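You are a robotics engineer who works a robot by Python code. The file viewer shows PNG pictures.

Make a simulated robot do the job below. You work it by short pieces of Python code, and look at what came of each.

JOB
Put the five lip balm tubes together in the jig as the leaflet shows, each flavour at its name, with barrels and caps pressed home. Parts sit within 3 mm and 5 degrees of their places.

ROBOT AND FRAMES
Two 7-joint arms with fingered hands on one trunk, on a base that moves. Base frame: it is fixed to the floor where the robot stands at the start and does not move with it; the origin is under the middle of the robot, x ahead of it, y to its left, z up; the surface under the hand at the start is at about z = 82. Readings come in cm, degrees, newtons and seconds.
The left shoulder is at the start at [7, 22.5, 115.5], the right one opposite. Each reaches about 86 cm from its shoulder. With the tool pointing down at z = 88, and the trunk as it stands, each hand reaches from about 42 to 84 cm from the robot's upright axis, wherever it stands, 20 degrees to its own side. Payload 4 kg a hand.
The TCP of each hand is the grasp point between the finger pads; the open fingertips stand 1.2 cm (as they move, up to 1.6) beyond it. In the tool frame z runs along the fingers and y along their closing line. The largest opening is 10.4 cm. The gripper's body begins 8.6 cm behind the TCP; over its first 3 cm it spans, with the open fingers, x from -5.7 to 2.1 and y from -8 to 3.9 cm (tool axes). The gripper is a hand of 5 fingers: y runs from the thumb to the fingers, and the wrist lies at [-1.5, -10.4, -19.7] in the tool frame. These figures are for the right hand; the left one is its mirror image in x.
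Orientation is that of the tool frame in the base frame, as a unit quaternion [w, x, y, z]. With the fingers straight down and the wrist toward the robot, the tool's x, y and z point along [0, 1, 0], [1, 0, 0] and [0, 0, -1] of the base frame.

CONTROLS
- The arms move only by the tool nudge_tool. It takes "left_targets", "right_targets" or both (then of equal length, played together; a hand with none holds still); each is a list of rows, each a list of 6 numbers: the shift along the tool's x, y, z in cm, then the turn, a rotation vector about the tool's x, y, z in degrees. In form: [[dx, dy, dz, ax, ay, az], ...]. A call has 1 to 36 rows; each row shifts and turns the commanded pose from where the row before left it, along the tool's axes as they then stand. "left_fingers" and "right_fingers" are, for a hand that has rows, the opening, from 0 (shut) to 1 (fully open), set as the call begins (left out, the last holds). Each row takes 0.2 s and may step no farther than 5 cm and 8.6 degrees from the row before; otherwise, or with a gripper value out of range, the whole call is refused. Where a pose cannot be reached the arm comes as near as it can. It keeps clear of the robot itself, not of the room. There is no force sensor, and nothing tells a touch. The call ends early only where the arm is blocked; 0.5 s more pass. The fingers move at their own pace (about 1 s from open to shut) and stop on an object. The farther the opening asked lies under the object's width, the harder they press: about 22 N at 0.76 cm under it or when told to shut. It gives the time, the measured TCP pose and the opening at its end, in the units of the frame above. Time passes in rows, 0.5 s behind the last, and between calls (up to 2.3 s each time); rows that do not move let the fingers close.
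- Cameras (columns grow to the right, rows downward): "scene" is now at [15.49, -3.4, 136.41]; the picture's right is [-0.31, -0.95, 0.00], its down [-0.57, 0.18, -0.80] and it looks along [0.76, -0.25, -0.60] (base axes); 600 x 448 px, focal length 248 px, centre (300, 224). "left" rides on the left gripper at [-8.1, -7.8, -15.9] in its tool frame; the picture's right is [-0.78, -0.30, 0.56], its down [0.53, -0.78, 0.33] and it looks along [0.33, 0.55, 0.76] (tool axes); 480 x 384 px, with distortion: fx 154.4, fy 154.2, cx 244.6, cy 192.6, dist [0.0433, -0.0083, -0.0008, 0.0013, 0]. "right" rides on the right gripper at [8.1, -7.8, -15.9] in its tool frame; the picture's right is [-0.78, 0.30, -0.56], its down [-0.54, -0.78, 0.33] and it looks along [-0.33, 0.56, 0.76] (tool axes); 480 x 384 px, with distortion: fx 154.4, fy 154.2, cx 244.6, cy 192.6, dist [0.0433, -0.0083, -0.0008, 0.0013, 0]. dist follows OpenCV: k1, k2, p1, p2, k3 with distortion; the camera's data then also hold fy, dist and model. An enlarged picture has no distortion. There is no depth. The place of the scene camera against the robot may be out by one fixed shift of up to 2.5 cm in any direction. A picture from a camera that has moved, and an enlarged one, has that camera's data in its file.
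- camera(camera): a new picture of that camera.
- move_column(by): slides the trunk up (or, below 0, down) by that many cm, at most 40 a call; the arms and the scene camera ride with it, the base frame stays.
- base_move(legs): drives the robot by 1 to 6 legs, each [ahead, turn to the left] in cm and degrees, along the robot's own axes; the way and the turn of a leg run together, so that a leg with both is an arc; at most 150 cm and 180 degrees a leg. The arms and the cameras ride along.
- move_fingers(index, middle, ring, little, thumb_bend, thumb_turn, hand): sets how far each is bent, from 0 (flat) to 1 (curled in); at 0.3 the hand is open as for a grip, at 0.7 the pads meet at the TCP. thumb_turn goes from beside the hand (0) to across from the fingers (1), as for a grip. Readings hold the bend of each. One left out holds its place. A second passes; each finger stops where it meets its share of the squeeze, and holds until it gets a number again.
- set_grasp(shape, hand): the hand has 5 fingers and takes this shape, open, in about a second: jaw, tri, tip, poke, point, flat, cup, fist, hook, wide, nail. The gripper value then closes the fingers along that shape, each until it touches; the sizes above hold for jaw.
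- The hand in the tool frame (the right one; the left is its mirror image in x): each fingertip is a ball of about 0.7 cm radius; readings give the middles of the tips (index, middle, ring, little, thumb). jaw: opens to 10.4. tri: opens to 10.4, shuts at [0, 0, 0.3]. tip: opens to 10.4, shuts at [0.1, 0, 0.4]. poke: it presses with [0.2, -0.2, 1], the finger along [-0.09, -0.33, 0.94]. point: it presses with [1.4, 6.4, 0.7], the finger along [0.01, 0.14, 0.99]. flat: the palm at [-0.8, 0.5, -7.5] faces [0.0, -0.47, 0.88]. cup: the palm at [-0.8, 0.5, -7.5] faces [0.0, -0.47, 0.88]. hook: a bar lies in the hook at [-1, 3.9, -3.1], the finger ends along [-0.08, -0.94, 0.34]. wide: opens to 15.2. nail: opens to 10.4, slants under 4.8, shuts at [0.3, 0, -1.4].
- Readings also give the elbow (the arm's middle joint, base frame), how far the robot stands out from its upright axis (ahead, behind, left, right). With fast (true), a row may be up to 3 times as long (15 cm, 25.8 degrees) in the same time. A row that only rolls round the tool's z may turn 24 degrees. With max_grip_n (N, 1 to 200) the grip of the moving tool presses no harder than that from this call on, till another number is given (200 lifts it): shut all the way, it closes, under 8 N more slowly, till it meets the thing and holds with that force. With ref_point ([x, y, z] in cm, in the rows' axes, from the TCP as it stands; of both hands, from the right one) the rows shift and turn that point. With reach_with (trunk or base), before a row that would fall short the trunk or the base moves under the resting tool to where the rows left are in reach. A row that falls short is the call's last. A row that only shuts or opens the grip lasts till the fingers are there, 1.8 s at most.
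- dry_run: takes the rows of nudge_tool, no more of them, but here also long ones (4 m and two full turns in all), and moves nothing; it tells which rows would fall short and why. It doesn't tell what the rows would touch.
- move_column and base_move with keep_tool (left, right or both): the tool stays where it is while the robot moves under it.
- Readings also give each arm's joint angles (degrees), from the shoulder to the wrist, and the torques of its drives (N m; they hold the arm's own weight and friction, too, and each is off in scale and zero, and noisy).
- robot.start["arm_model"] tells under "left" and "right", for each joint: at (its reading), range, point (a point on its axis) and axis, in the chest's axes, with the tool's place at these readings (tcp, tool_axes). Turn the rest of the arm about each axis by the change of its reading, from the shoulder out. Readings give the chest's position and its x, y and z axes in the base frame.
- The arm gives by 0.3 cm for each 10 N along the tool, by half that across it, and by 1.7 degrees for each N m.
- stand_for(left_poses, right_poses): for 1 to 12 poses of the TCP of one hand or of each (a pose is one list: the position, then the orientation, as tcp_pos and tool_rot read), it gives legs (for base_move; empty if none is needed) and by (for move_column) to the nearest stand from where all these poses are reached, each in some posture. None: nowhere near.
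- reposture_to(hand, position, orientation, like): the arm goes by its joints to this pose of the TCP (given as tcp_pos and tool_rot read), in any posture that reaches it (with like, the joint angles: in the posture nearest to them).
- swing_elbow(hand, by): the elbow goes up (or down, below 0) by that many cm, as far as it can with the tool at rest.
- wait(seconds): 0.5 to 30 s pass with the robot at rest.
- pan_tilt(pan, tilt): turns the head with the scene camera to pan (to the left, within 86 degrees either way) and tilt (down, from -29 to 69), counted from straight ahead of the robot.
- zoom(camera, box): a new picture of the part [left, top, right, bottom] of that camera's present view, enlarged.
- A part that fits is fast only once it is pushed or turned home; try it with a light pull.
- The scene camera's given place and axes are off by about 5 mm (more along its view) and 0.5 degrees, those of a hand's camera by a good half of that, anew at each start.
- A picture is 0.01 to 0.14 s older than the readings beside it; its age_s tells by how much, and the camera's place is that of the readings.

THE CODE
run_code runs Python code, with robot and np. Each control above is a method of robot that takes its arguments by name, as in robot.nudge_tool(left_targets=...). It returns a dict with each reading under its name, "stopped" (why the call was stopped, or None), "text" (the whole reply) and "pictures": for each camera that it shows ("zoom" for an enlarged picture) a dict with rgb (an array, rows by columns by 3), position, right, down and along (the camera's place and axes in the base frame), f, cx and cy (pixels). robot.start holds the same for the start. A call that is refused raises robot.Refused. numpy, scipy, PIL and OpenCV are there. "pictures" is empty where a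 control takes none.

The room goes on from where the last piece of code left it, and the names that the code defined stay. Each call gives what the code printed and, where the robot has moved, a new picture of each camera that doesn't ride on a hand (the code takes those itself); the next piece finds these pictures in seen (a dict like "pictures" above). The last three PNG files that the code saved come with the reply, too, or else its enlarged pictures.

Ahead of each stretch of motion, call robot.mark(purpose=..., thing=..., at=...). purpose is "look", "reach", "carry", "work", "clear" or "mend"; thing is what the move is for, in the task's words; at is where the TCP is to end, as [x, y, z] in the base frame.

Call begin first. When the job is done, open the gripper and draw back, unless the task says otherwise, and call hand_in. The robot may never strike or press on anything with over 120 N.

Request:
begin()

```text
The code runs in /workdir/runs/start0.
time: 0.0
left_tcp_pos: [54.99, 19.22, 110.29]
left_tool_rot: [0.0, 0.707, 0.707, -0.001]
left_grip_width: 10.39
left_shape: jaw
left_bend: [0.3, 0.3, 0.3, 0.3, 0.3, 0.97]
left_fingertips: [[-0.57, 5.84, 0.29], [1.1, 5.83, 0.36], [2.7, 6.01, -0.07], [4.33, 5.71, -1.91], [-0.01, -5.97, 0.2]]
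left_joint angles: [70.0, 32.3, -33.8, 109.2, 48.3, -115.2, 43.3]
left_joint torques: [12.91, 0.98, 5.33, 0.51, -0.59, 0.57, 0.08]
left_elbow: [33.95, 39.32, 107.16]
right_tcp_pos: [51.41, -29.65, 115.23]
right_tool_rot: [0.001, 0.707, 0.707, -0.001]
right_grip_width: 10.33
right_shape: jaw
right_bend: [0.3, 0.3, 0.3, 0.3, 0.3, 0.97]
right_fingertips: [[0.63, 5.81, 0.3], [-1.1, 5.98, 0.4], [-2.78, 5.89, 0.04], [-4.21, 5.7, -2.02], [-0.04, -5.93, 0.19]]
right_joint angles: [-15.4, 129.5, 29.9, 109.9, 104.8, -56.2, 42.4]
right_joint torques: [8.77, 7.57, 6.26, -2.59, -0.31, 0.71, -0.23]
right_elbow: [14.33, -47.26, 136.07]
trunk travel left (down, up): [-65.0, 29.0]
robot x, y, heading: [0.18, -0.09, 0.1]
stands out: [62.7, 27.0, 47.0, 55.5]
chest position: [0.08, -0.0, 115.41]
chest axes: [[1.0, 0.0, -0.0002], [0.0, 1.0, 0.0], [0.0002, 0.0, 1.0]]
head pan, tilt: [-17.9, 36.7]
at 0 s; pictures: scene
```

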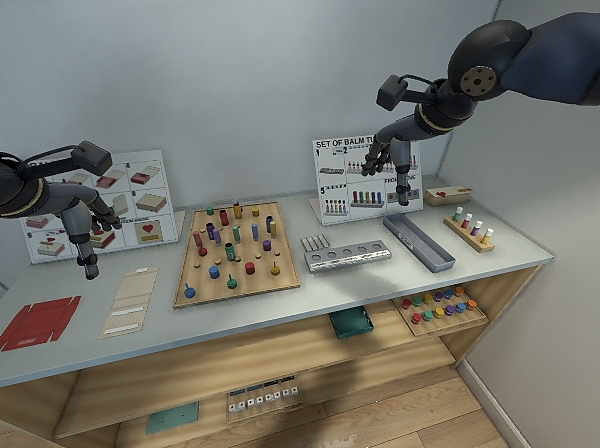

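```python
from PIL import Image
import json
print(robot.start.keys())
def save(p,name,scale=1):
    im=Image.fromarray(p['rgb'])
    if scale!=1: im=im.resize((int(im.width*scale),int(im.height*scale)),Image.LANCZOS)
    im.save(name)
def Z(cam,box,name=None):
    r=robot.zoom(camera=cam,box=box)
    p=r['pictures']['zoom']
    if name: save(p,name)
    return p
p=Z('scene',[305,130,425,230],'a.png'); print({k:(v if k!='rgb' else v.shape) for k,v in p.items()})
p=Z('scene',[165,195,305,310],'b.png')
p=Z('scene',[295,215,405,290],'c.png')
print(robot.start['arm_model'])
```

```text
dict_keys(['stopped', 'text', 'time', 'left_tcp_pos', 'left_tool_rot', 'left_grip_width', 'left_shape', 'left_bend', 'left_fingertips', 'left_joint angles', 'left_joint torques', 'left_elbow', 'right_tcp_pos', 'right_tool_rot', 'right_grip_width', 'right_shape', 'right_bend', 'right_fingertips', 'right_joint angles', 'right_joint torques', 'right_elbow', 'trunk travel left (down, up)', 'robot x, y, heading', 'stands out', 'chest position', 'chest axes', 'head pan, tilt', 'pictures', 'arm_model'])
{'position': array([ 15.49,  -3.4 , 136.41]), 'right': array([-0.3078, -0.9514,  0.    ]), 'down': array([-0.5687,  0.184 , -0.8017]), 'along': array([ 0.7627, -0.2468, -0.5978]), 'f': 1109.6, 'cx': 8.8, 'cy': 421.1, 'age_s': 0.03, 'rgb': (448, 600, 3)}
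{'left': {'at': [70.0, 32.28, -33.85, 109.19, 48.25, -115.17, 43.29], 'range': [[-66.0, 170.0], [-23.0, 147.0], [-147.0, 147.0], [2.0, 144.0], [-164.0, 164.0], [-115.0, 115.0], [-172.0, 172.0]], 'point': [[6.98, 15.51, 0.01], [6.98, 22.51, 0.01], [14.84, 27.79, -2.85], [34.32, 39.19, -8.17], [38.88, 33.73, -0.97], [44.6, 20.66, 14.54], [47.91, 20.66, 10.15]], 'axis': [[0.0, -1.0, 0.0], [0.3419, 0.0, 0.9397], [-0.7945, -0.5341, 0.2891], [0.2264, -0.7022, -0.6751], [-0.271, 0.6203, -0.7361], [-0.5473, -0.7284, -0.4122], [-0.6014, -0.0003, 0.7989]], 'slides': [False, False, False, False, False, False, False], 'tcp': [55.03, 19.16, -5.19], 'tool_axes': [[-0.0007, 1.0, -0.0002], [1.0, 0.0007, -0.0005], [-0.0005, -0.0002, -1.0]]}, 'right': {'at': [-15.36, 129.51, 29.91, 109.88, 104.78, -56.17, 42.41], 'range': [[-66.0, 170.0], [-23.0, 147.0], [-147.0, 147.0], [2.0, 144.0], [-164.0, 164.0], [-115.0, 115.0], [-172.0, 172.0]], 'point': [[6.98, -15.49, 0.01], [6.98, -22.49, 0.01], [8.65, -30.13, 6.08], [14.41, -47.32, 20.54], [23.55, -43.0, 21.04], [40.93, -31.18, 19.44], [44.24, -31.18, 15.05]], 'axis': [[0.0, -1.0, 0.0], [-0.9643, 0.0, 0.2648], [0.1685, -0.7715, 0.6135], [-0.3037, 0.5515, 0.7769], [0.8246, 0.5606, -0.0756], [0.539, -0.738, 0.4061], [0.6018, 0.0, -0.7986]], 'slides': [False, False, False, False, False, False, False], 'tcp': [51.37, -29.68, -0.28], 'tool_axes': [[-0.0004, 1.0, -0.0003], [1.0, 0.0004, 0.0], [0.0, -0.0003, -1.0]]}}
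at 0 s; pictures: a.png, b.png, c.png
```

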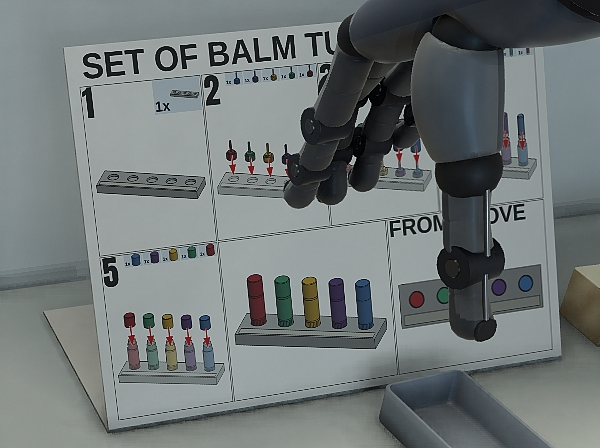

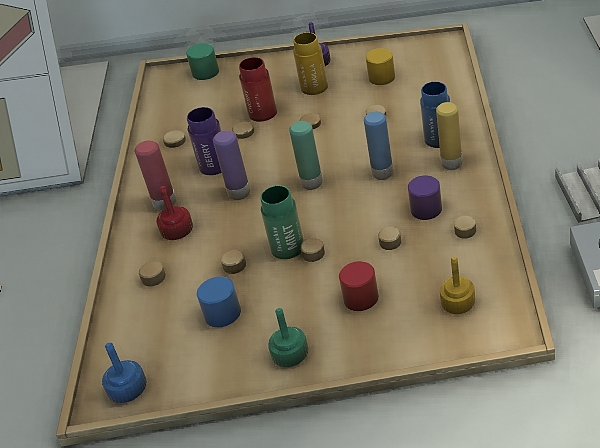

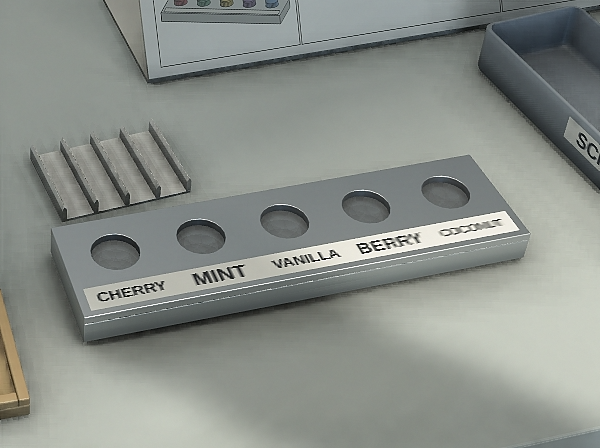

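```python
r=robot.camera(camera='right'); pr=r['pictures']['right']; save(pr,'a.png',2)
print({k:(v if k!='rgb' else v.shape) for k,v in pr.items()})
r=robot.camera(camera='left'); pl=r['pictures']['left']; save(pl,'b.png',2)
print({k:(v if k!='rgb' else v.shape) for k,v in pl.items()})
p=Z('scene',[385,180,505,280],'c.png')
```

```text
{'position': array([ 43.65, -21.54, 131.21]), 'right': array([ 0.2965, -0.7757,  0.5571]), 'down': array([-0.7773, -0.5349, -0.3311]), 'along': array([ 0.5548, -0.3349, -0.7616]), 'f': 154.4, 'cx': 244.6, 'cy': 192.6, 'fy': 154.2, 'dist': array([ 0.0433, -0.0083, -0.0008,  0.0013,  0.    ]), 'model': 'radial', 'age_s': 0.032, 'rgb': (384, 480, 3)}
{'position': array([ 47.37,  11.02, 126.27]), 'right': array([-0.2963, -0.7765, -0.5563]), 'down': array([-0.7777,  0.5341, -0.3315]), 'along': array([ 0.5545,  0.3343, -0.762 ]), 'f': 154.4, 'cx': 244.6, 'cy': 192.6, 'fy': 154.2, 'dist': array([ 0.0433, -0.0083, -0.0008,  0.0013,  0.    ]), 'model': 'radial', 'age_s': 0.044, 'rgb': (384, 480, 3)}
at 0 s; pictures: a.png, b.png, c.png
```

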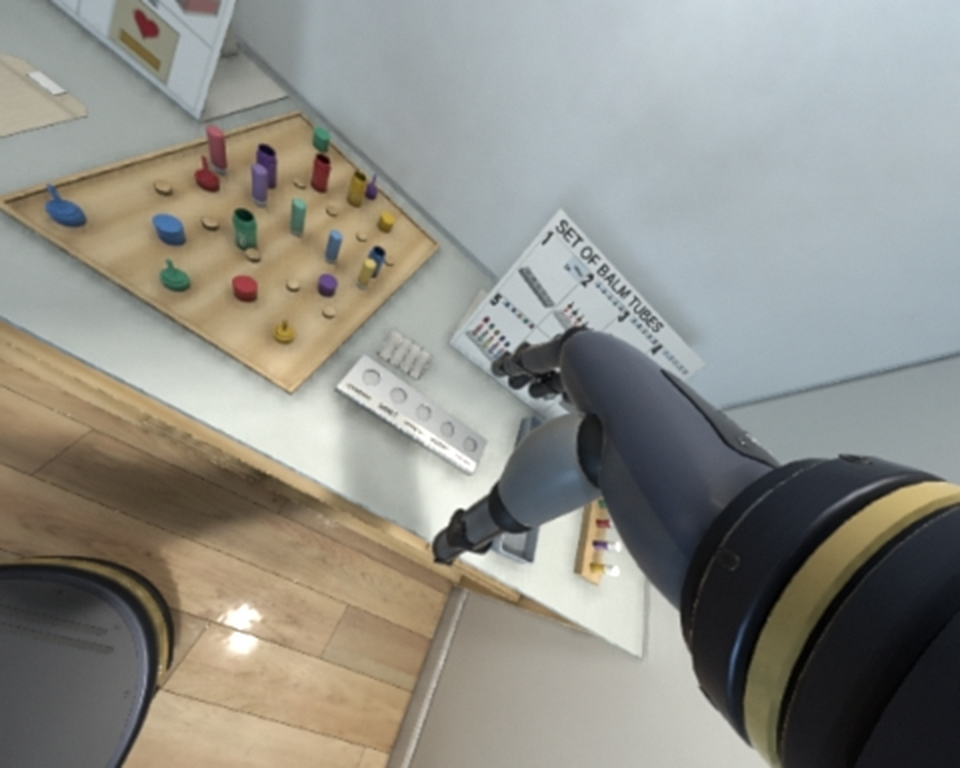

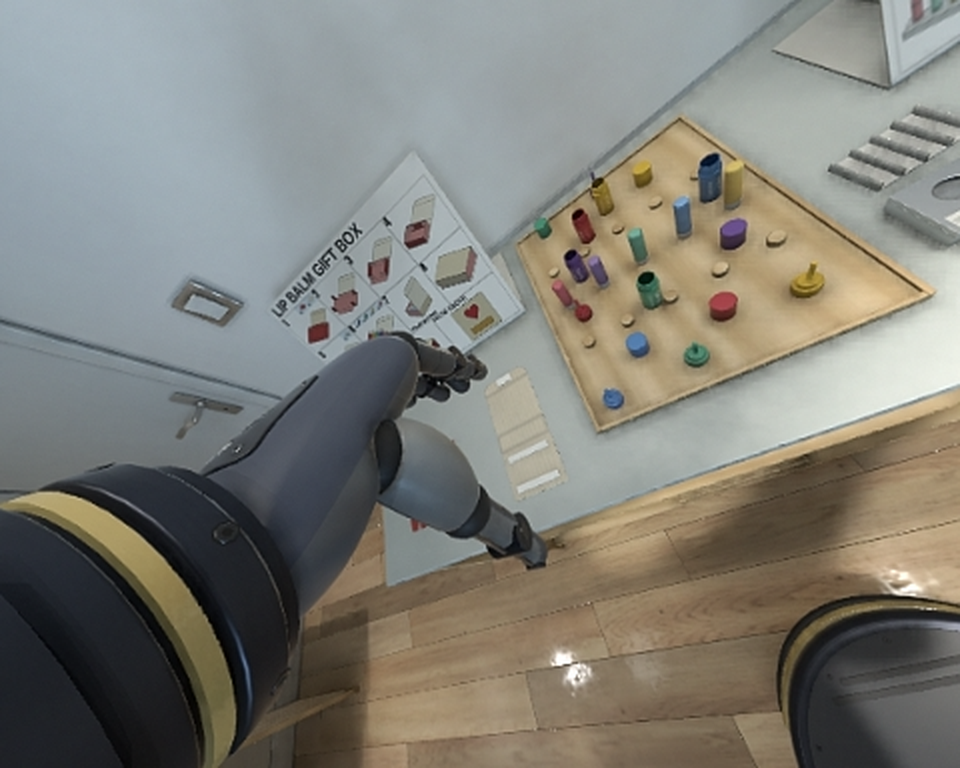

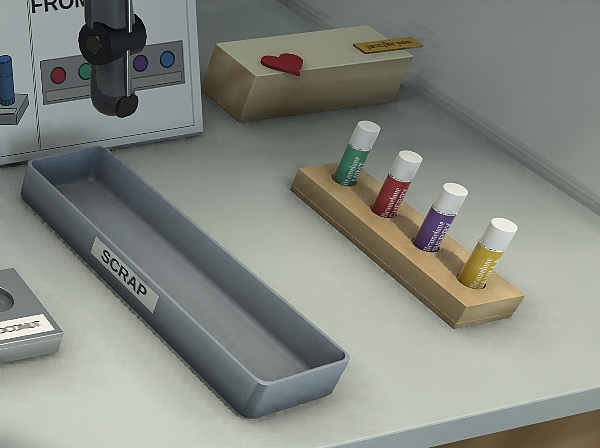

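```python
p=Z('right',[255,105,355,200],'a.png')
p=Z('scene',[340,140,420,190],'b.png')
p=Z('scene',[312,140,372,185],'c.png')
```

```text
at 0 s; pictures: a.png, b.png, c.png
```

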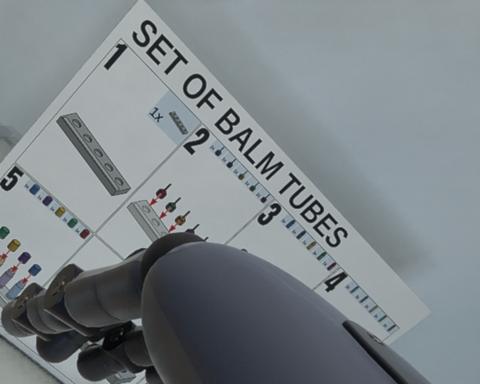

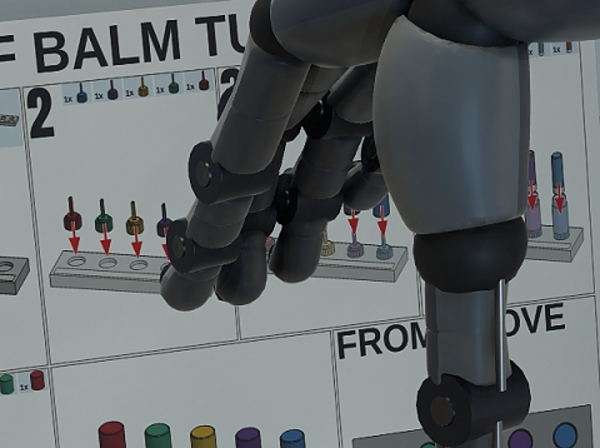

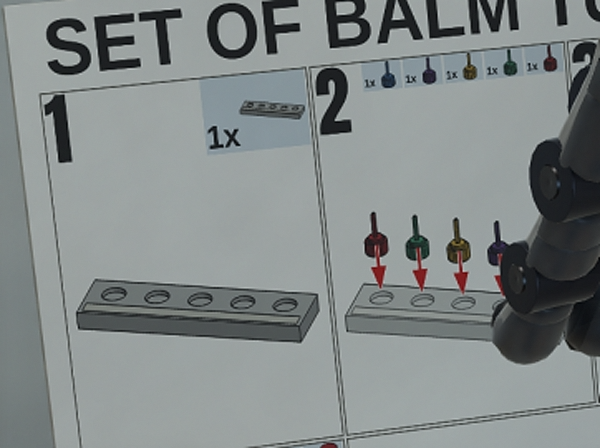

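```python
p=Z('scene',[185,198,255,250],'a.png')
p=Z('scene',[225,198,295,250],'b.png')
p=Z('scene',[175,238,295,310],'c.png')
```

```text
at 0 s; pictures: a.png, b.png, c.png
```

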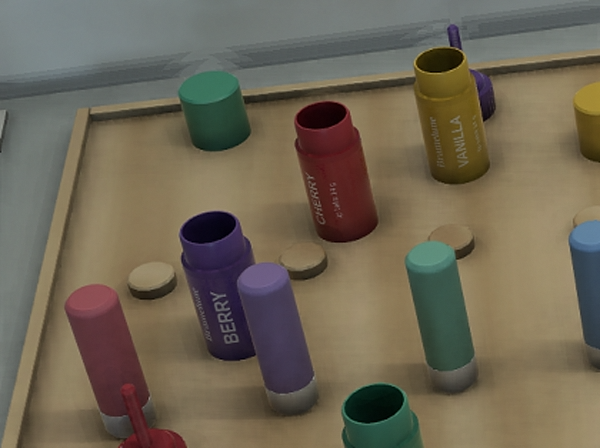

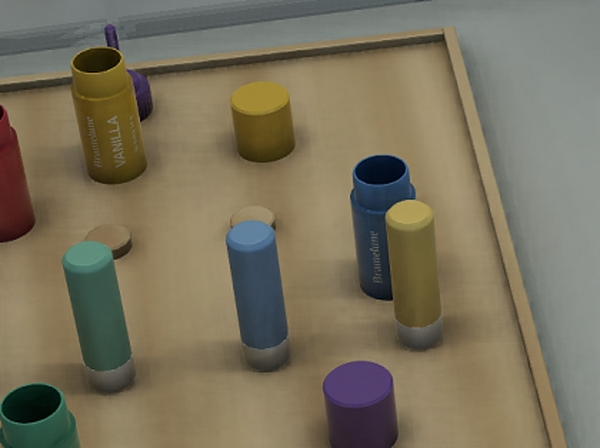

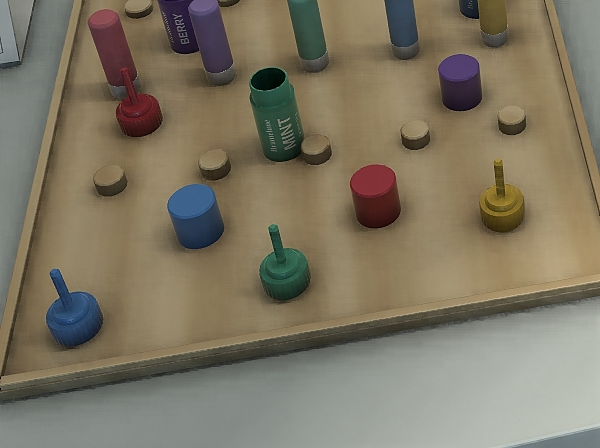

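```python
import time, cv2
from scipy.spatial.transform import Rotation as Rot
from scipy.optimize import least_squares
def ray(p,u,v):
    if 'dist' in p and p['dist'] is not None:
        K=np.array([[p['f'],0,p['cx']],[0,p['fy'],p['cy']],[0,0,1]])
        x,y=cv2.undistortPoints(np.array([[[u,v]]],float),K,np.array(p['dist']))[0,0]
    else:
        x=(u-p['cx'])/p['f']; y=(v-p['cy'])/p['f']
    d=p['right']*x+p['down']*y+p['along']
    return np.array(p['position'],float),d/np.linalg.norm(d)
def onz(p,u,v,z):
    o,d=ray(p,u,v); return o+d*(z-o[2])/d[2]
def proj(p,X):
    X=np.atleast_2d(X)-p['position']
    x=X@p['right']/(X@p['along']); y=X@p['down']/(X@p['along'])
    if 'dist' in p and p['dist'] is not None:
        k1,k2,p1,p2,k3=p['dist']; r2=x*x+y*y; g=1+k1*r2+k2*r2*r2
        x,y=x*g+2*p1*x*y+p2*(r2+2*x*x), y*g+p1*(r2+2*y*y)+2*p2*x*y
        return np.c_[x*p['f']+p['cx'],y*p['fy']+p['cy']]
    return np.c_[x*p['f']+p['cx'],y*p['f']+p['cy']]
def tri(rays):
    A=np.zeros((3,3));b=np.zeros(3)
    for o,d in rays:
        M=np.eye(3)-np.outer(d,d);A+=M;b+=M@o
    X=np.linalg.solve(A,b)
    return X,[float(np.linalg.norm(np.cross(X-o,d))) for o,d in rays]
S0=robot.start['pictures']['scene']
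for n,(u,v) in dict(trayFL=(174,306),trayFR=(300,286),trayBL=(196,210),trayBR=(280,202),jigL=(309,268),jigR=(392,254),leafL=(323,226),leafR=(423,210)).items():
    print(n,onz(S0,u,v,82.5).round(1))
zr=Z('right',[90,50,230,200],'a.png'); print({k:(v if k!='rgb' else v.shape) for k,v in zr.items()})
zl=Z('left',[250,50,470,220],'b.png'); print({k:(v if k!='rgb' else v.shape) for k,v in zl.items()})
zj=Z('right',[165,160,250,240],'c.png')
```

```text
trayFL [61.1 15.2 82.5]
trayFR [ 57.4 -17.   82.5]
trayBL [105.7  10.5  82.5]
trayBR [101.3 -22.5  82.5]
jigL [ 62.9 -21.5  82.5]
jigR [ 60.4 -48.2  82.5]
leafL [ 80.6 -33.2  82.5]
leafR [ 78.1 -74.6  82.5]
{'position': array([ 43.65, -21.54, 131.21]), 'right': array([ 0.2965, -0.7757,  0.5571]), 'down': array([-0.7773, -0.5349, -0.3311]), 'along': array([ 0.5548, -0.3349, -0.7616]), 'f': 406.7, 'cx': 456.5, 'cy': 364.5, 'age_s': 0.032, 'rgb': (384, 480, 3)}
{'position': array([ 47.37,  11.02, 126.27]), 'right': array([-0.2963, -0.7765, -0.5563]), 'down': array([-0.7777,  0.5341, -0.3315]), 'along': array([ 0.5545,  0.3343, -0.762 ]), 'f': 356.2, 'cx': -11.8, 'cy': 320.0, 'age_s': 0.044, 'rgb': (384, 480, 3)}
at 0 s; pictures: a.png, b.png, c.png
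```

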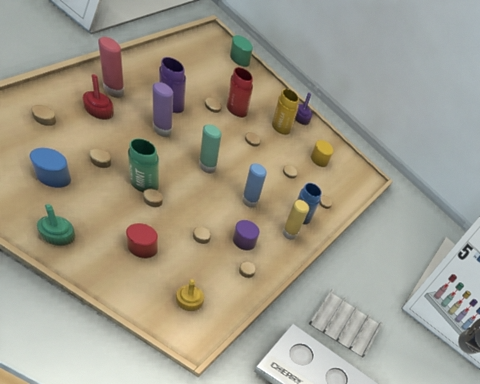

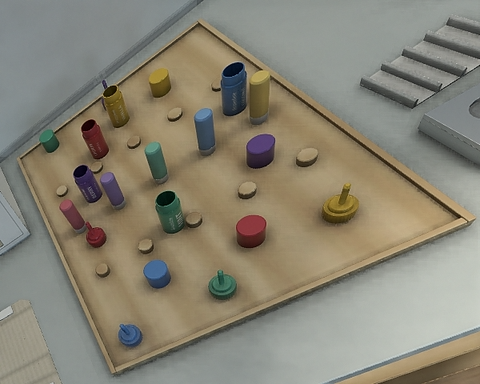

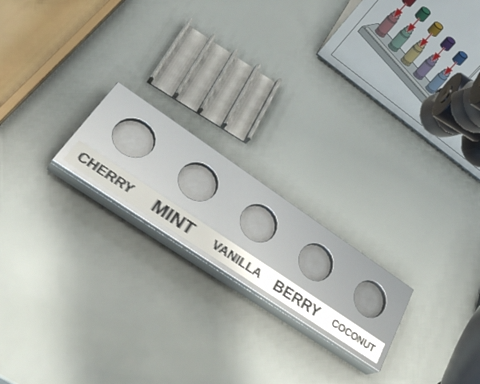

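```python
zb=Z('scene',[165,195,305,310])
clk={'cap_g':((202,52),(204,71)),'bar_r':((252,65),(261,111)),'bar_y':((305,39),(312,86)),'whl_p':((311,24),(319,60)),'cap_y':((380,56),(381,76)),
'bar_b':((434,89),(436,138)),'bar_p':((202,115),(210,165)),'stk_r':((149,148),(161,202)),'stk_p':((226,138),(236,191)),'stk_g':((301,128),(310,181)),
'stk_b':((376,118),(381,171)),'stk_y':((448,109),(450,161)),'whl_r':((164,188),(175,228)),'bar_g':((275,195),(286,248)),'cap_p':((425,186),(425,208)),
'cap_b':((217,289),(221,313)),'cap_r':((357,273),(360,298)),'whl_y':((455,259),(458,301)),'whl_g':((280,310),(289,353)),'whl_b':((110,345),(126,389))}
P0={}
for k,(t,b) in clk.items():
    B=onz(zb,*b,82.5); o,d=ray(zb,*t); s=((B-o)[:2]@d[:2])/(d[:2]@d[:2]); P0[k]=B
    print(k,B.round(1),round((o+s*d)[2]-82.5,2))
def campic(cam):
    return robot.camera(camera=cam)['pictures'][cam]
def ZX(cam,X,base=None,mag=6):
    base=base or campic(cam)
    H,W=base['rgb'].shape[:2]
    u,v=proj(base,X)[0]
    w,h=W/mag/2,H/mag/2
    u=min(max(u,w),W-w); v=min(max(v,h),H-h)
    return Z(cam,[float(u-w),float(v-h),float(u+w),float(v+h)])
def crop(p,X,half=80,s=3):
    u,v=proj(p,X)[0]
    M=np.array([[s,0,-(u-half)*s+ (s-1)/2],[0,s,-(v-half)*s+(s-1)/2]],float)
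    return cv2.warpAffine(p['rgb'],M,(int(2*half*s),int(2*half*s)),flags=cv2.INTER_CUBIC)
def sheet(ims,n,name):
    h=max(i.shape[0] for i in ims);w=max(i.shape[1] for i in ims)
    R=(len(ims)+n-1)//n
    S=np.zeros((R*h,n*w,3),np.uint8)
    for k,i in enumerate(ims): S[(k//n)*h:(k//n)*h+i.shape[0],(k%n)*w:(k%n)*w+i.shape[1]]=i
    Image.fromarray(S).save(name)
bases={'scene':campic('scene'),'left':pl,'right':pr}
ims=[]
for cam in ['scene','left','right']:
    for k,h in [('whl_y',2),('bar_g',3),('stk_b',3.5),('cap_r',1.5)]:
        X=P0[k]+[0,0,h]
        p=ZX(cam,X,bases[cam]); ims.append(crop(p,X,90,2))
sheet(ims,4,'a.png')
```

```text
cap_g [101.6   5.2  82.5] 2.18
bar_r [93.   0.3 82.5] 5.16
bar_y [95.7 -4.7 82.5] 5.36
whl_p [100.1  -5.9  82.5] 4.27
cap_y [ 95.3 -11.4  82.5] 2.33
bar_b [ 83.9 -14.4  82.5] 5.4
bar_p [86.3  5.1 82.5] 5.31
stk_r [82.5  9.2 82.5] 5.61
stk_p [82.   3.2 82.5] 5.6
stk_g [81.4 -2.9 82.5] 5.68
stk_b [80.9 -8.9 82.5] 5.71
stk_y [ 80.4 -14.9  82.5] 5.65
whl_r [78.9  8.1 82.5] 4.22
bar_g [73.8 -0.2 82.5] 5.53
cap_p [ 75.  -11.5  82.5] 2.37
cap_b [68.5  5.  82.5] 2.43
cap_r [66.8 -4.9 82.5] 2.62
whl_y [ 64.3 -11.8  82.5] 4.37
whl_g [63.2  0.6 82.5] 4.39
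whl_b [63.5 11.4 82.5] 4.43
at 0 s; pictures: a.png
```

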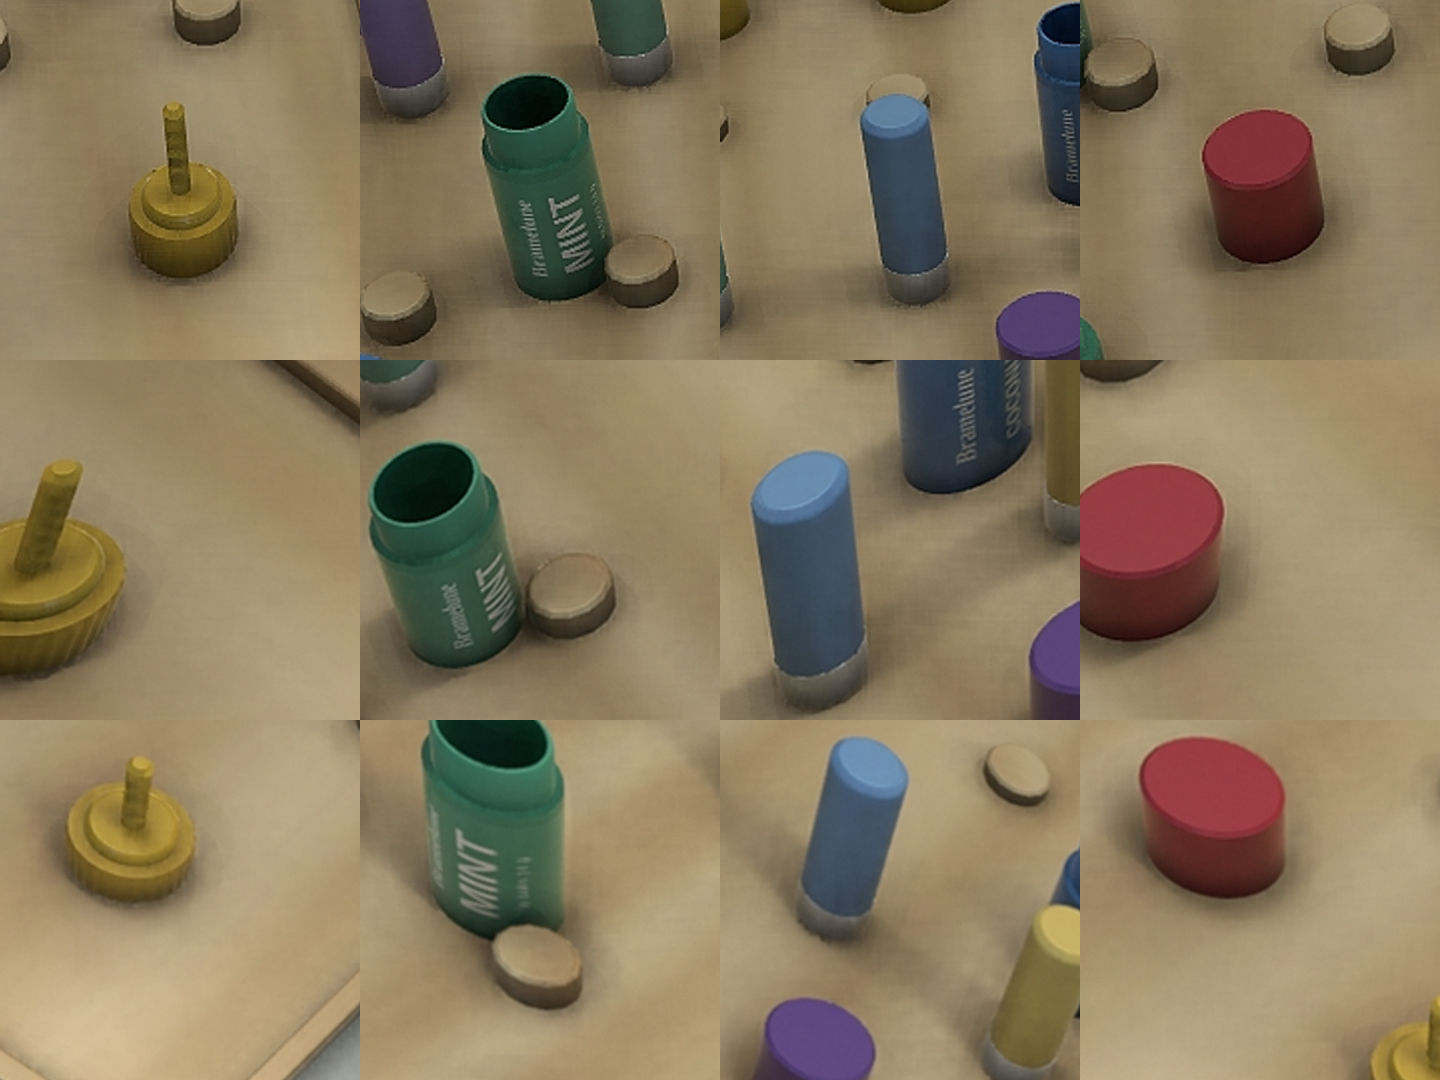

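```python
cr=dict(cap_g=(242,43),bar_r=(241,75),bar_y=(288,94),whl_p=(309,94),cap_y=(322,147),bar_b=(311,188),bar_p=(171,64),stk_r=(109,44),stk_p=(163,89),stk_g=(211,131),stk_b=(257,170),stk_y=(301,205),whl_r=(94,76),bar_g=(142,147),cap_p=(247,230),cap_b=(47,160),cap_r=(142,235),whl_y=(191,281),whl_g=(50,207))
cl=dict(cap_g=(47,134),bar_r=(89,125),bar_y=(111,91),whl_p=(103,80),cap_y=(159,75),bar_b=(235,69),bar_p=(82,171),stk_r=(68,204),stk_p=(108,177),stk_g=(153,147),stk_b=(204,114),stk_y=(261,77),whl_r=(88,223),bar_g=(167,198),cap_p=(261,143),cap_b=(156,269),cap_r=(251,225),whl_y=(347,185),whl_g=(220,272),whl_b=(122,325))
T0={}
for k in cr:
    X,e=tri([ray(zr,*cr[k]),ray(zl,*cl[k])]); T0[k]=X
    o,d=ray(zb,*clk[k][0]); off=(X-o)-((X-o)@d)*d
    print(k,X.round(2),np.round(e,2),off.round(2))
def adj(p,dx):
    q=dict(p); R=Rot.from_rotvec(np.radians(dx[3:6])).as_matrix()
    q['position']=np.array(p['position'])+dx[:3]
    for a in ['right','down','along']: q[a]=R@p[a]
    return q
names=list(clk)
def res(x):
    cs=[adj(zb,x[0:6]),adj(zr,x[6:12]),adj(zl,x[12:18])]
    r=[x[0:3]/1.5,x[3:6]/0.3,x[6:9]/0.2,x[9:12]/0.2,x[12:15]/0.2,x[15:18]/0.2]
    hh=dict(zip(['whl','bar','stk','cap'],x[18:22]))
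    for i,k in enumerate(names):
        X=np.r_[x[22+2*i:24+2*i],hh[k[:3]]]
        r.append((proj(cs[0],X)[0]-clk[k][0])/1.0)
        if k in cr: r.append((proj(cs[1],X)[0]-cr[k])/0.7)
        r.append((proj(cs[2],X)[0]-cl[k])/0.7)
    return np.concatenate(r)
x0=np.r_[np.zeros(18),87,88,88,85,np.concatenate([P0[k][:2] for k in names])]
s=least_squares(res,x0); x=s.x
print(x[:22].round(2),np.sqrt(np.mean(s.fun**2)))
XY={k:x[22+2*i:24+2*i].copy() for i,k in enumerate(names)}
for k in names: print(k,XY[k].round(2))
E0={'scene':x[0:6].copy(),'right':x[6:12].copy(),'left':x[12:18].copy()}
```

```text
cap_g [101.23   6.72  86.07] [0.01 0.01] [0.38 1.89 0.94]
bar_r [92.71  2.02 88.9 ] [0.04 0.04] [0.41 1.87 0.8 ]
bar_y [95.31 -2.9  89.08] [0.07 0.07] [0.48 1.95 0.73]
whl_p [100.22  -3.82  87.63] [0.03 0.03] [0.46 1.94 0.69]
cap_y [94.92 -9.34 86.05] [0.02 0.02] [0.6  2.11 0.6 ]
bar_b [ 83.93 -12.57  89.18] [0.1 0.1] [0.83 1.94 0.72]
bar_p [86.27  6.49 89.06] [0.1 0.1] [0.42 1.85 0.93]
stk_r [82.5  10.38 89.53] [0.11 0.11] [0.44 1.67 1.03]
stk_p [82.22  4.61 89.32] [0.08 0.08] [0.53 1.75 0.95]
stk_g [81.59 -1.22 89.33] [0. 0.] [0.6  1.81 0.83]
stk_b [81.   -7.12 89.28] [0.01 0.01] [0.67 1.93 0.69]
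stk_y [ 80.52 -13.05  89.29] [0.12 0.12] [0.84 1.91 0.66]
whl_r [79.3   9.68 87.74] [0.09 0.09] [0.45 1.71 0.96]
bar_g [74.49  1.41 88.9 ] [0.04 0.04] [0.64 1.67 0.88]
cap_p [75.65 -9.82 85.68] [0.03 0.03] [0.82 1.88 0.64]
cap_b [69.11  6.55 85.82] [0.05 0.05] [0.6  1.77 0.9 ]
cap_r [67.73 -3.27 85.6 ] [0.03 0.03] [0.73 1.74 0.68]
whl_y [65.12 -9.95 87.67] [0.02 0.02] [0.99 1.84 0.66]
whl_g [64.19  2.27 87.43] [0.03 0.03] [0.71 1.74 0.82]
[ 1.040e+00  1.200e+00  6.100e-01  3.300e-01  2.000e-01  2.800e-01
 -3.000e-02 -2.000e-02 -3.000e-02 -1.500e-01  4.000e-02 -1.700e-01
  1.000e-02  0.000e+00  2.000e-02  1.100e-01  4.000e-02  7.000e-02
  8.709e+01  8.846e+01  8.880e+01  8.527e+01] 0.5841464160252685
cap_g [102.13   6.81]
bar_r [93.16  1.98]
bar_y [96.02 -2.96]
whl_p [100.86  -3.89]
cap_y [95.79 -9.54]
bar_b [ 84.51 -12.78]
bar_p [86.82  6.54]
stk_r [83.13 10.57]
stk_p [82.63  4.64]
stk_g [82.   -1.25]
stk_b [81.39 -7.24]
stk_y [ 80.87 -13.2 ]
whl_r [79.81  9.81]
bar_g [74.77  1.42]
cap_p [75.9  -9.93]
cap_b [69.4   6.59]
cap_r [67.9  -3.31]
whl_y [ 65.34 -10.09]
whl_g [64.34  2.24]
whl_b [64.7  13.12]
at 0 s; pictures: none, as the robot has not moved
```

```python
src=r'''
import numpy as np, cv2
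from scipy.ndimage import map_coordinates, gaussian_filter
from scipy.optimize import least_squares
from scipy.spatial.transform import Rotation as Rot
def basis(a):
    a=a/np.linalg.norm(a); e=np.array([1.,0,0]) if abs(a[0])<0.9 else np.array([0,1.,0])
    u=e-a*(e@a); u/=np.linalg.norm(u); return u,np.cross(a,u),a
def occluded(P,C,cyls,eps=0.03):
    # cyls: (B,a,r,z0,z1)
    hid=np.zeros(len(P),bool); D=C-P; L=np.linalg.norm(D,axis=1); D=D/L[:,None]
    for B,a,r,z0,z1 in cyls:
        r=r-eps; z0=z0+eps*0.3; z1=z1-eps*0.3
        q=P-B; qz=q@a; dz=D@a; qp=q-np.outer(qz,a); dp=D-np.outer(dz,a)
        A=(dp*dp).sum(1)+1e-12; Bq=(qp*dp).sum(1); Cq=(qp*qp).sum(1)-r*r
        disc=Bq*Bq-A*Cq; ok=disc>0; s=np.sqrt(np.maximum(disc,0))
        t0=(-Bq-s)/A; t1=(-Bq+s)/A
        dz=np.where(abs(dz)<1e-9,1e-9,dz)
        ta=(z0-qz)/dz; tb=(z1-qz)/dz
        lo=np.maximum(np.maximum(t0,np.minimum(ta,tb)),0.0); hi=np.minimum(np.minimum(t1,np.maximum(ta,tb)),L)
        hid|=ok&(hi>lo+0.01)
    return hid
def samples(M,n=40):
    # M: dict(cyl=[(r,z0,z1)], circ=[(r,z)], side=[(r,z0,z1)])
    S=[]
    for i,c in enumerate(M['circ']):
        m=n if c[0]>0.5 else n//3
        for t in np.arange(m)*2*np.pi/m: S.append((0,i,t))
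    for i,(r,z0,z1) in enumerate(M['side']):
        m=max(2,int((z1-z0)/0.15))
        for t in (np.arange(m)+0.5)/m:
            S.append((1,i,t)); S.append((2,i,t))
    return np.array(S)
def points(M,S,B,a,C):
    u,v,a=basis(a); P=np.zeros((len(S),3)); T=np.zeros((len(S),3))
    k=S[:,0]==0
    if k.any():
        c=np.array([x[:2] for x in M['circ']])[S[k,1].astype(int)]; t=S[k,2]
        P[k]=B+c[:,0:1]*(np.outer(np.cos(t),u)+np.outer(np.sin(t),v))+np.outer(c[:,1],a)
        T[k]=-np.outer(np.sin(t),u)+np.outer(np.cos(t),v)
    k=~k
    if k.any():
        c=np.array(M['side'])[S[k,1].astype(int)]; t=S[k,2]; sg=np.where(S[k,0]==1,1,-1)
        w=C-B; d=np.hypot(w@u,w@v); ph=np.arctan2(w@v,w@u)+sg*np.arccos(np.minimum(c[:,0]/d,1))
        P[k]=B+c[:,0:1]*(np.outer(np.cos(ph),u)+np.outer(np.sin(ph),v))+np.outer(c[:,1]+t*(c[:,2]-c[:,1]),a)
        T[k]=a
    return P,T
def pj(p,X):
    X=X-p['position']; w=X@p['along']
    return np.c_[X@p['right']/w*p['f']+p['cx'],X@p['down']/w*p['f']+p['cy']]
def prep(p):
    if '_im' not in p:
        p['_im']=gaussian_filter(np.sqrt(p['rgb'].astype(np.float32)+8)*16,(0.7,0.7,0))
    return p['_im']
def search(p,U,N,w):
    im=prep(p); s=np.arange(-w-1.5,w+1.51,0.5); Tn=np.c_[-N[:,1],N[:,0]]
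    prof=0
    for t in (-1.5,0,1.5):
        Q=U[:,None,:]+s[None,:,None]*N[:,None,:]+t*Tn[:,None,:]
        prof=prof+np.stack([map_coordinates(im[:,:,c],[Q[...,1],Q[...,0]],order=1,mode='nearest') for c in range(3)],-1)/3
    g=np.linalg.norm(prof[:,2:]-prof[:,:-2],axis=2); s=s[1:-1]
    lm=np.zeros_like(g,bool); lm[:,1:-1]=(g[:,1:-1]>=g[:,:-2])&(g[:,1:-1]>=g[:,2:])
    sc=np.where(lm,g*np.exp(-0.5*(s/(0.7*w))**2),0); j=np.clip(sc.argmax(1),1,len(s)-2); i=np.arange(len(U))
    g0,g1,g2=g[i,j-1],g[i,j],g[i,j+1]; d=s[j]+0.5*np.clip(0.5*(g0-g2)/np.minimum(g0-2*g1+g2,-1e-6),-1,1)
    H,W=im.shape[:2]
    ok=(sc.max(1)>0)&(g1>4)&(U[:,0]>w+2)&(U[:,0]<W-w-3)&(U[:,1]>w+2)&(U[:,1]<H-w-3)
    return d,np.minimum(g1/15,1)*ok
def visible(M,S,B,a,p,occ=()):
    a=a/np.linalg.norm(a); C=np.array(p['position'])
    P,T=points(M,S,B,a,C)
    vis=~occluded(P,C,[(B,a)+tuple(c) for c in M['cyl']]+list(occ))
    if p.get('_sph') is not None and len(p['_sph']):
        D=C-P; L=np.linalg.norm(D,axis=1); D/=L[:,None]
        for c in p['_sph']:
            q=c[:3]-P; t=np.clip((q*D).sum(1),0,L); vis&=np.linalg.norm(q-t[:,None]*D,axis=1)>c[3]
    if p.get('_mask') is not None:
        U=np.round(pj(p,P)).astype(int); H,W=p['_mask'].shape
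        vis&=~p['_mask'][np.clip(U[:,1],0,H-1),np.clip(U[:,0],0,W-1)]
    return vis
def edgefit(build,x0,prior=None,ws=(8,5,3,2,2),sig=0.6):
    # build(x) -> list of (pic, M, B, a, occ)
    x=np.array(x0,float); Ss=[samples(o[1]) for o in build(x)]
    for w in ws:
        obs=[]
        for (p,M,B,a,occ),S in zip(build(x),Ss):
            S=S[visible(M,S,B,a,p,occ)]
            if len(S)==0: obs.append(None); continue
            P,T=points(M,S,B,a,np.array(p['position'])); U=pj(p,P); t=pj(p,P+0.01*T)-U; t/=np.linalg.norm(t,axis=1)[:,None]+1e-12
            N=np.c_[-t[:,1],t[:,0]]; d,wt=search(p,U,N,w); k=wt>0
            obs.append((S[k],U[k]+d[k,None]*N[k],N[k],wt[k]) if k.any() else None)
        def f(x):
            r=[]
            for (p,M,B,a,occ),o in zip(build(x),obs):
                if o is None: continue
                P,_=points(M,o[0],B,a,np.array(p['position']))
                e=((pj(p,P)-o[1])*o[2]).sum(1)/sig; c=max(1.5,w/2.5)
                r.append(np.sign(e)*c*np.sqrt(np.log1p((e/c)**2))*np.sqrt(o[3])*0.5)
            if prior is not None: r.append(prior(x))
            return np.concatenate(r)
        s=least_squares(f,x,max_nfev=8,diff_step=None); x=s.x
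    try: sd=np.sqrt(np.diag(np.linalg.inv(s.jac.T@s.jac)))
    except Exception: sd=x*np.nan
    info=[]
    for (p,M,B,a,occ),o in zip(build(x),obs):
        if o is None: info.append((0,0)); continue
        P,_=points(M,o[0],B,a,np.array(p['position'])); e=((pj(p,P)-o[1])*o[2]).sum(1)
        info.append((len(e),round(float(np.median(abs(e))),2)))
    return x,sd,info
def overlay(p,items,X=None,half=80,s=3):
    u,v=pj(p,np.atleast_2d(X))[0]
    A=np.array([[s,0,-(u-half)*s],[0,s,-(v-half)*s]],float)
    im=cv2.warpAffine(p['rgb'],A,(int(2*half*s),int(2*half*s)),flags=cv2.INTER_CUBIC)
    for M,B,a,occ in items:
        S=samples(M); S=S[visible(M,S,B,a,p,occ)]
        if len(S)==0: continue
        P,_=points(M,S,B,a,np.array(p['position']))
        for q in pj(p,P)*s+A[:,2]:
            cv2.circle(im,(int(round(q[0]*16)),int(round(q[1]*16))),14,(255,255,255),-1,cv2.LINE_AA,4)
    return im
'''
open('ef.py','w').write(src); exec(src)
UP=np.array([0,0,1.])
def models(d):
    M={}
    M['whl']=dict(cyl=[(d['wr'],0,d['wh']),(d['hr'],d['wh'],d['hh']),(d['sr'],d['hh'],d['sh'])],
        circ=[(d['wr'],0.03),(d['wr'],d['wh']),(d['hr'],d['hh']),(d['sr'],d['sh'])],side=[(d['wr'],0.1,d['wh']-0.05),(d['sr'],d['hh']+0.3,d['sh']-0.1)])
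    M['bar']=dict(cyl=[(d['br'],0,d['bh']),(d['nr'],d['bh'],d['nh'])],circ=[(d['br'],0.03),(d['br'],d['bh']),(d['nr'],d['nh']),(d['ir'],d['nh'])],side=[(d['br'],0.1,d['bh']-0.1),(d['nr'],d['bh']+0.2,d['nh']-0.1)])
    M['stk']=dict(cyl=[(d['kr'],0,d['kh'])],circ=[(d['kr'],0.03),(d['kr'],d['ch']),(d['kr']-0.07,d['kh'])],side=[(d['kr'],0.1,d['kh']-0.2)])
    M['cap']=dict(cyl=[(d['cr'],0,d['ph'])],circ=[(d['cr'],0.03),(d['cr']-0.02,d['ph'])],side=[(d['cr'],0.1,d['ph']-0.1)])
    return M
D=dict(wr=1.3,wh=1.3,hr=0.93,hh=1.7,sr=0.24,sh=4.3,br=1.32,bh=4.4,nr=1.13,nh=5.5,ir=1.0,kr=0.9,kh=5.9,ch=1.0,cr=1.32,ph=2.4)
zt=82.85
V0={}
for k in names:
    X=np.r_[XY[k],zt+2.5]
    for cam in ['scene','left','right']:
        b=adj(bases[cam],E0[cam]); u,v=proj(b,X)[0]
        if 12<u<b['rgb'].shape[1]-12: V0[k,cam]=ZX(cam,X,b)
MM=models(D)
ims=[]
for cam in ['scene','left','right']:
    for k,h in [('whl_y',2),('bar_g',3),('stk_b',3.),('cap_r',1.5)]:
        ims.append(overlay(adj(V0[k,cam],E0[cam]),[(MM[k[:3]],np.r_[XY[k],zt],UP,())],np.r_[XY[k],zt+h],90,2))
sheet(ims,4,'a.png')
```

```text
at 0 s; pictures: a.png
```

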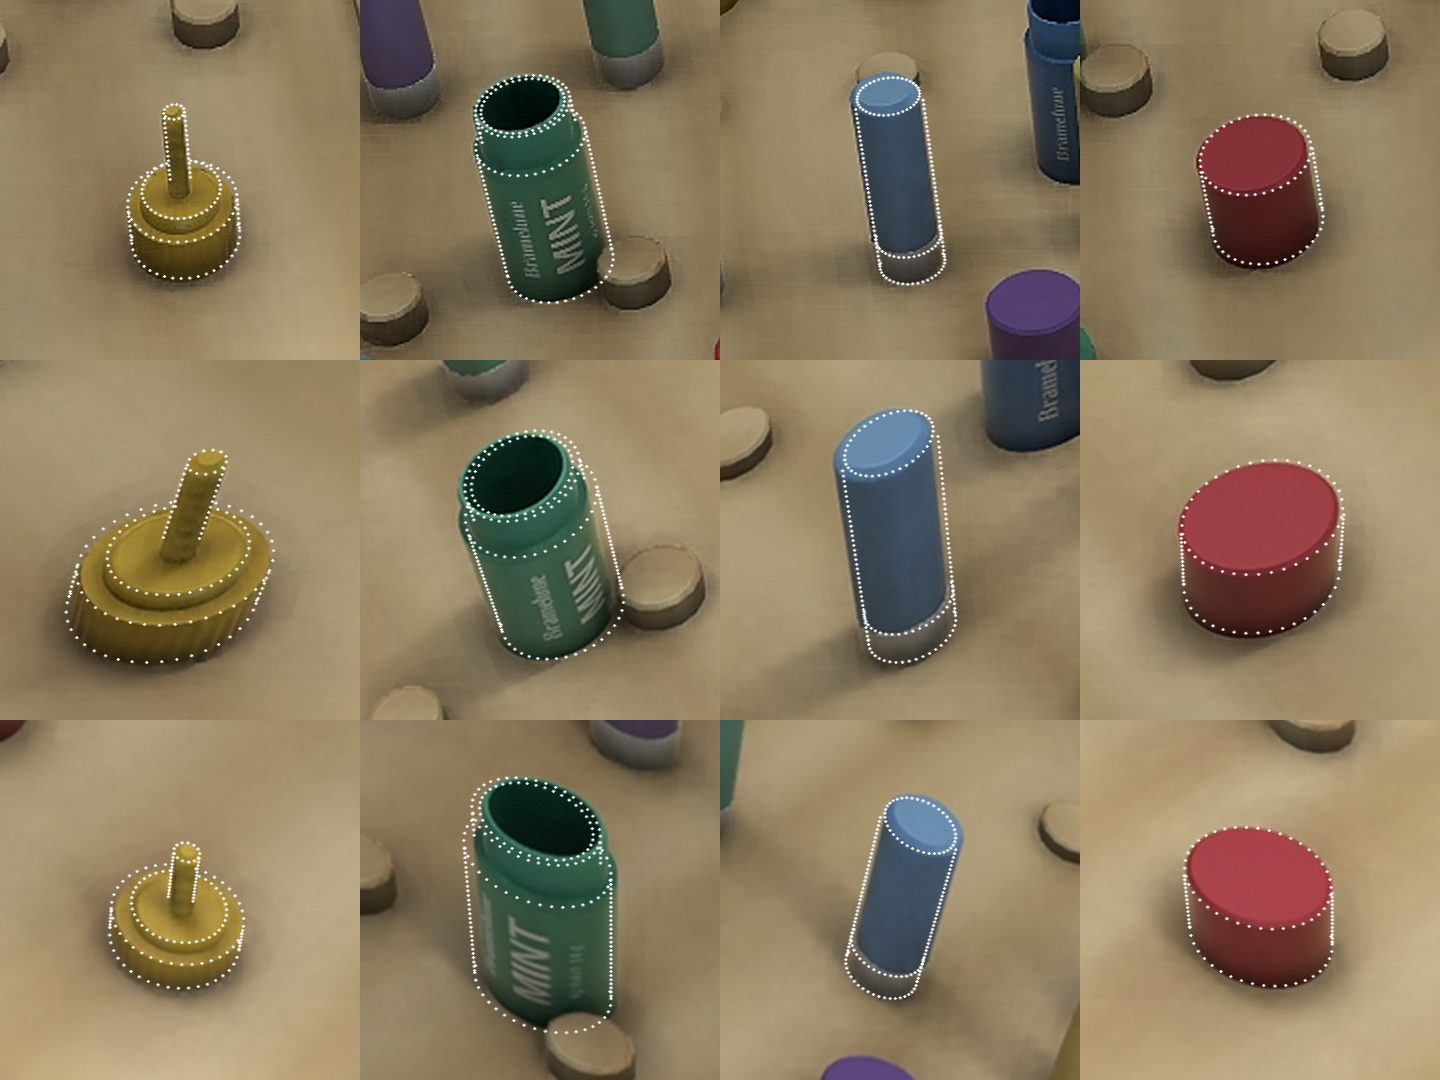

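```python
dk=list(D)
for p in V0.values(): prep(p)
def occl(MM,XY,zt,skip):
    o=[]
    for k in XY:
        if k!=skip:
            o+=[(np.r_[XY[k],zt],UP,c[0]+0.15,c[1],c[2]+0.1) for c in MM[k[:3]]['cyl']]
    return o
OC={k:occl(MM,XY,zt,k) for k in names}
def build(x):
    E={'scene':x[0:6],'right':x[6:12],'left':x[12:18]}
    MM=models(dict(zip(dk,x[19:35]))); out=[]
    cs={}
    for (k,cam),p in V0.items():
        if cam not in cs: cs[cam]=adj(p,E[cam])
        q=dict(p); q.update({a:cs[cam][a] for a in ['position','right','down','along']})
        i=names.index(k)
        out.append((q,MM[k[:3]],np.r_[x[35+2*i:37+2*i],x[18]],UP,OC[k]))
    return out
x0=np.r_[E0['scene'],E0['right'],E0['left'],zt,[D[k] for k in dk],np.concatenate([XY[k] for k in names])]
pri=lambda x:np.r_[x[0:3]/1.5,x[3:6]/0.3,x[6:9]/0.2,x[9:12]/0.2,x[12:15]/0.2,x[15:18]/0.2]
t=time.time()
x,sd,info=edgefit(build,x0,pri,ws=(7,4,3,2))
print(time.time()-t)
np.set_printoptions(suppress=True,linewidth=150)
print(x[:19].round(2),sd[:19].round(2)); D1=dict(zip(dk,x[19:35].round(3))); print({k:float(v) for k,v in D1.items()}); print(info)
xg=x.copy()
B=build(x); ims=[]
keys=list(V0)
for cam in ['scene','left','right']:
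    for k,h in [('whl_y',2),('bar_g',3),('stk_b',3.),('cap_r',1.5)]:
        o=B[keys.index((k,cam))]
        ims.append(overlay(o[0],[o[1:]],o[2]+[0,0,h],90,2))
sheet(ims,4,'a.png')
for i,k in enumerate(names): print(k,x[35+2*i:37+2*i].round(2))
```

```text
21.6653413772583
[ 1.04  1.17  1.2   0.37  0.5   0.27 -0.   -0.2  -0.02 -0.01 -0.03 -0.04 -0.01  0.18 -0.    0.06 -0.17 -0.08 82.51] [0.28 0.16 0.16 0.03 0.03 0.12 0.15 0.2  0.14 0.03 0.04 0.12 0.15 0.2  0.14 0.03 0.04 0.12 0.41]
{'wr': 1.259, 'wh': 1.391, 'hr': 0.883, 'hh': 1.854, 'sr': 0.248, 'sh': 4.469, 'br': 1.288, 'bh': 4.555, 'nr': 0.99, 'nh': 5.677, 'ir': 0.991, 'kr': 0.921, 'kh': 6.155, 'ch': 1.254, 'cr': 1.307, 'ph': 2.588}
[(90, 0.27), (90, 0.23), (91, 0.34), (196, 0.16), (194, 0.19), (194, 0.27), (198, 0.13), (196, 0.16), (197, 0.33), (62, 0.4), (58, 0.35), (122, 0.47), (90, 0.15), (90, 0.23), (90, 0.29), (154, 0.11), (196, 0.27), (165, 0.19), (162, 0.18), (196, 0.23), (162, 0.1), (139, 0.18), (152, 0.25), (156, 0.49), (155, 0.26), (156, 0.27), (151, 0.44), (159, 0.15), (148, 0.19), (158, 0.32), (162, 0.19), (152, 0.27), (158, 0.29), (160, 0.27), (146, 0.41), (159, 0.38), (145, 0.32), (148, 0.22), (134, 0.4), (190, 0.14), (196, 0.17), (186, 0.18), (91, 0.24), (90, 0.41), (90, 0.32), (91, 0.31), (90, 0.36), (90, 0.28), (91, 0.25), (89, 0.45), (89, 0.38), (149, 0.29), (149, 0.29), (149, 0.36), (149, 0.29), (148, 0.32), (148, 0.33), (146, 0.33), (151, 0.27), (135, 0.41)]
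cap_g [102.63   7.06]
bar_r [93.97  2.11]
bar_y [96.71 -3.  ]
whl_p [101.06  -3.85]
cap_y [96.31 -9.59]
bar_b [ 85.07 -12.87]
bar_p [87.45  6.74]
stk_r [83.57 10.88]
stk_p [82.98  4.86]
stk_g [82.38 -1.18]
stk_b [81.78 -7.2 ]
stk_y [ 81.22 -13.22]
whl_r [80.07  9.96]
bar_g [75.2   1.54]
cap_p [76.2 -9.9]
cap_b [69.7   6.79]
cap_r [68.09 -3.23]
whl_y [ 65.49 -10.11]
whl_g [64.44  2.38]
whl_b [64.85 13.32]
at 0 s; pictures: a.png
```

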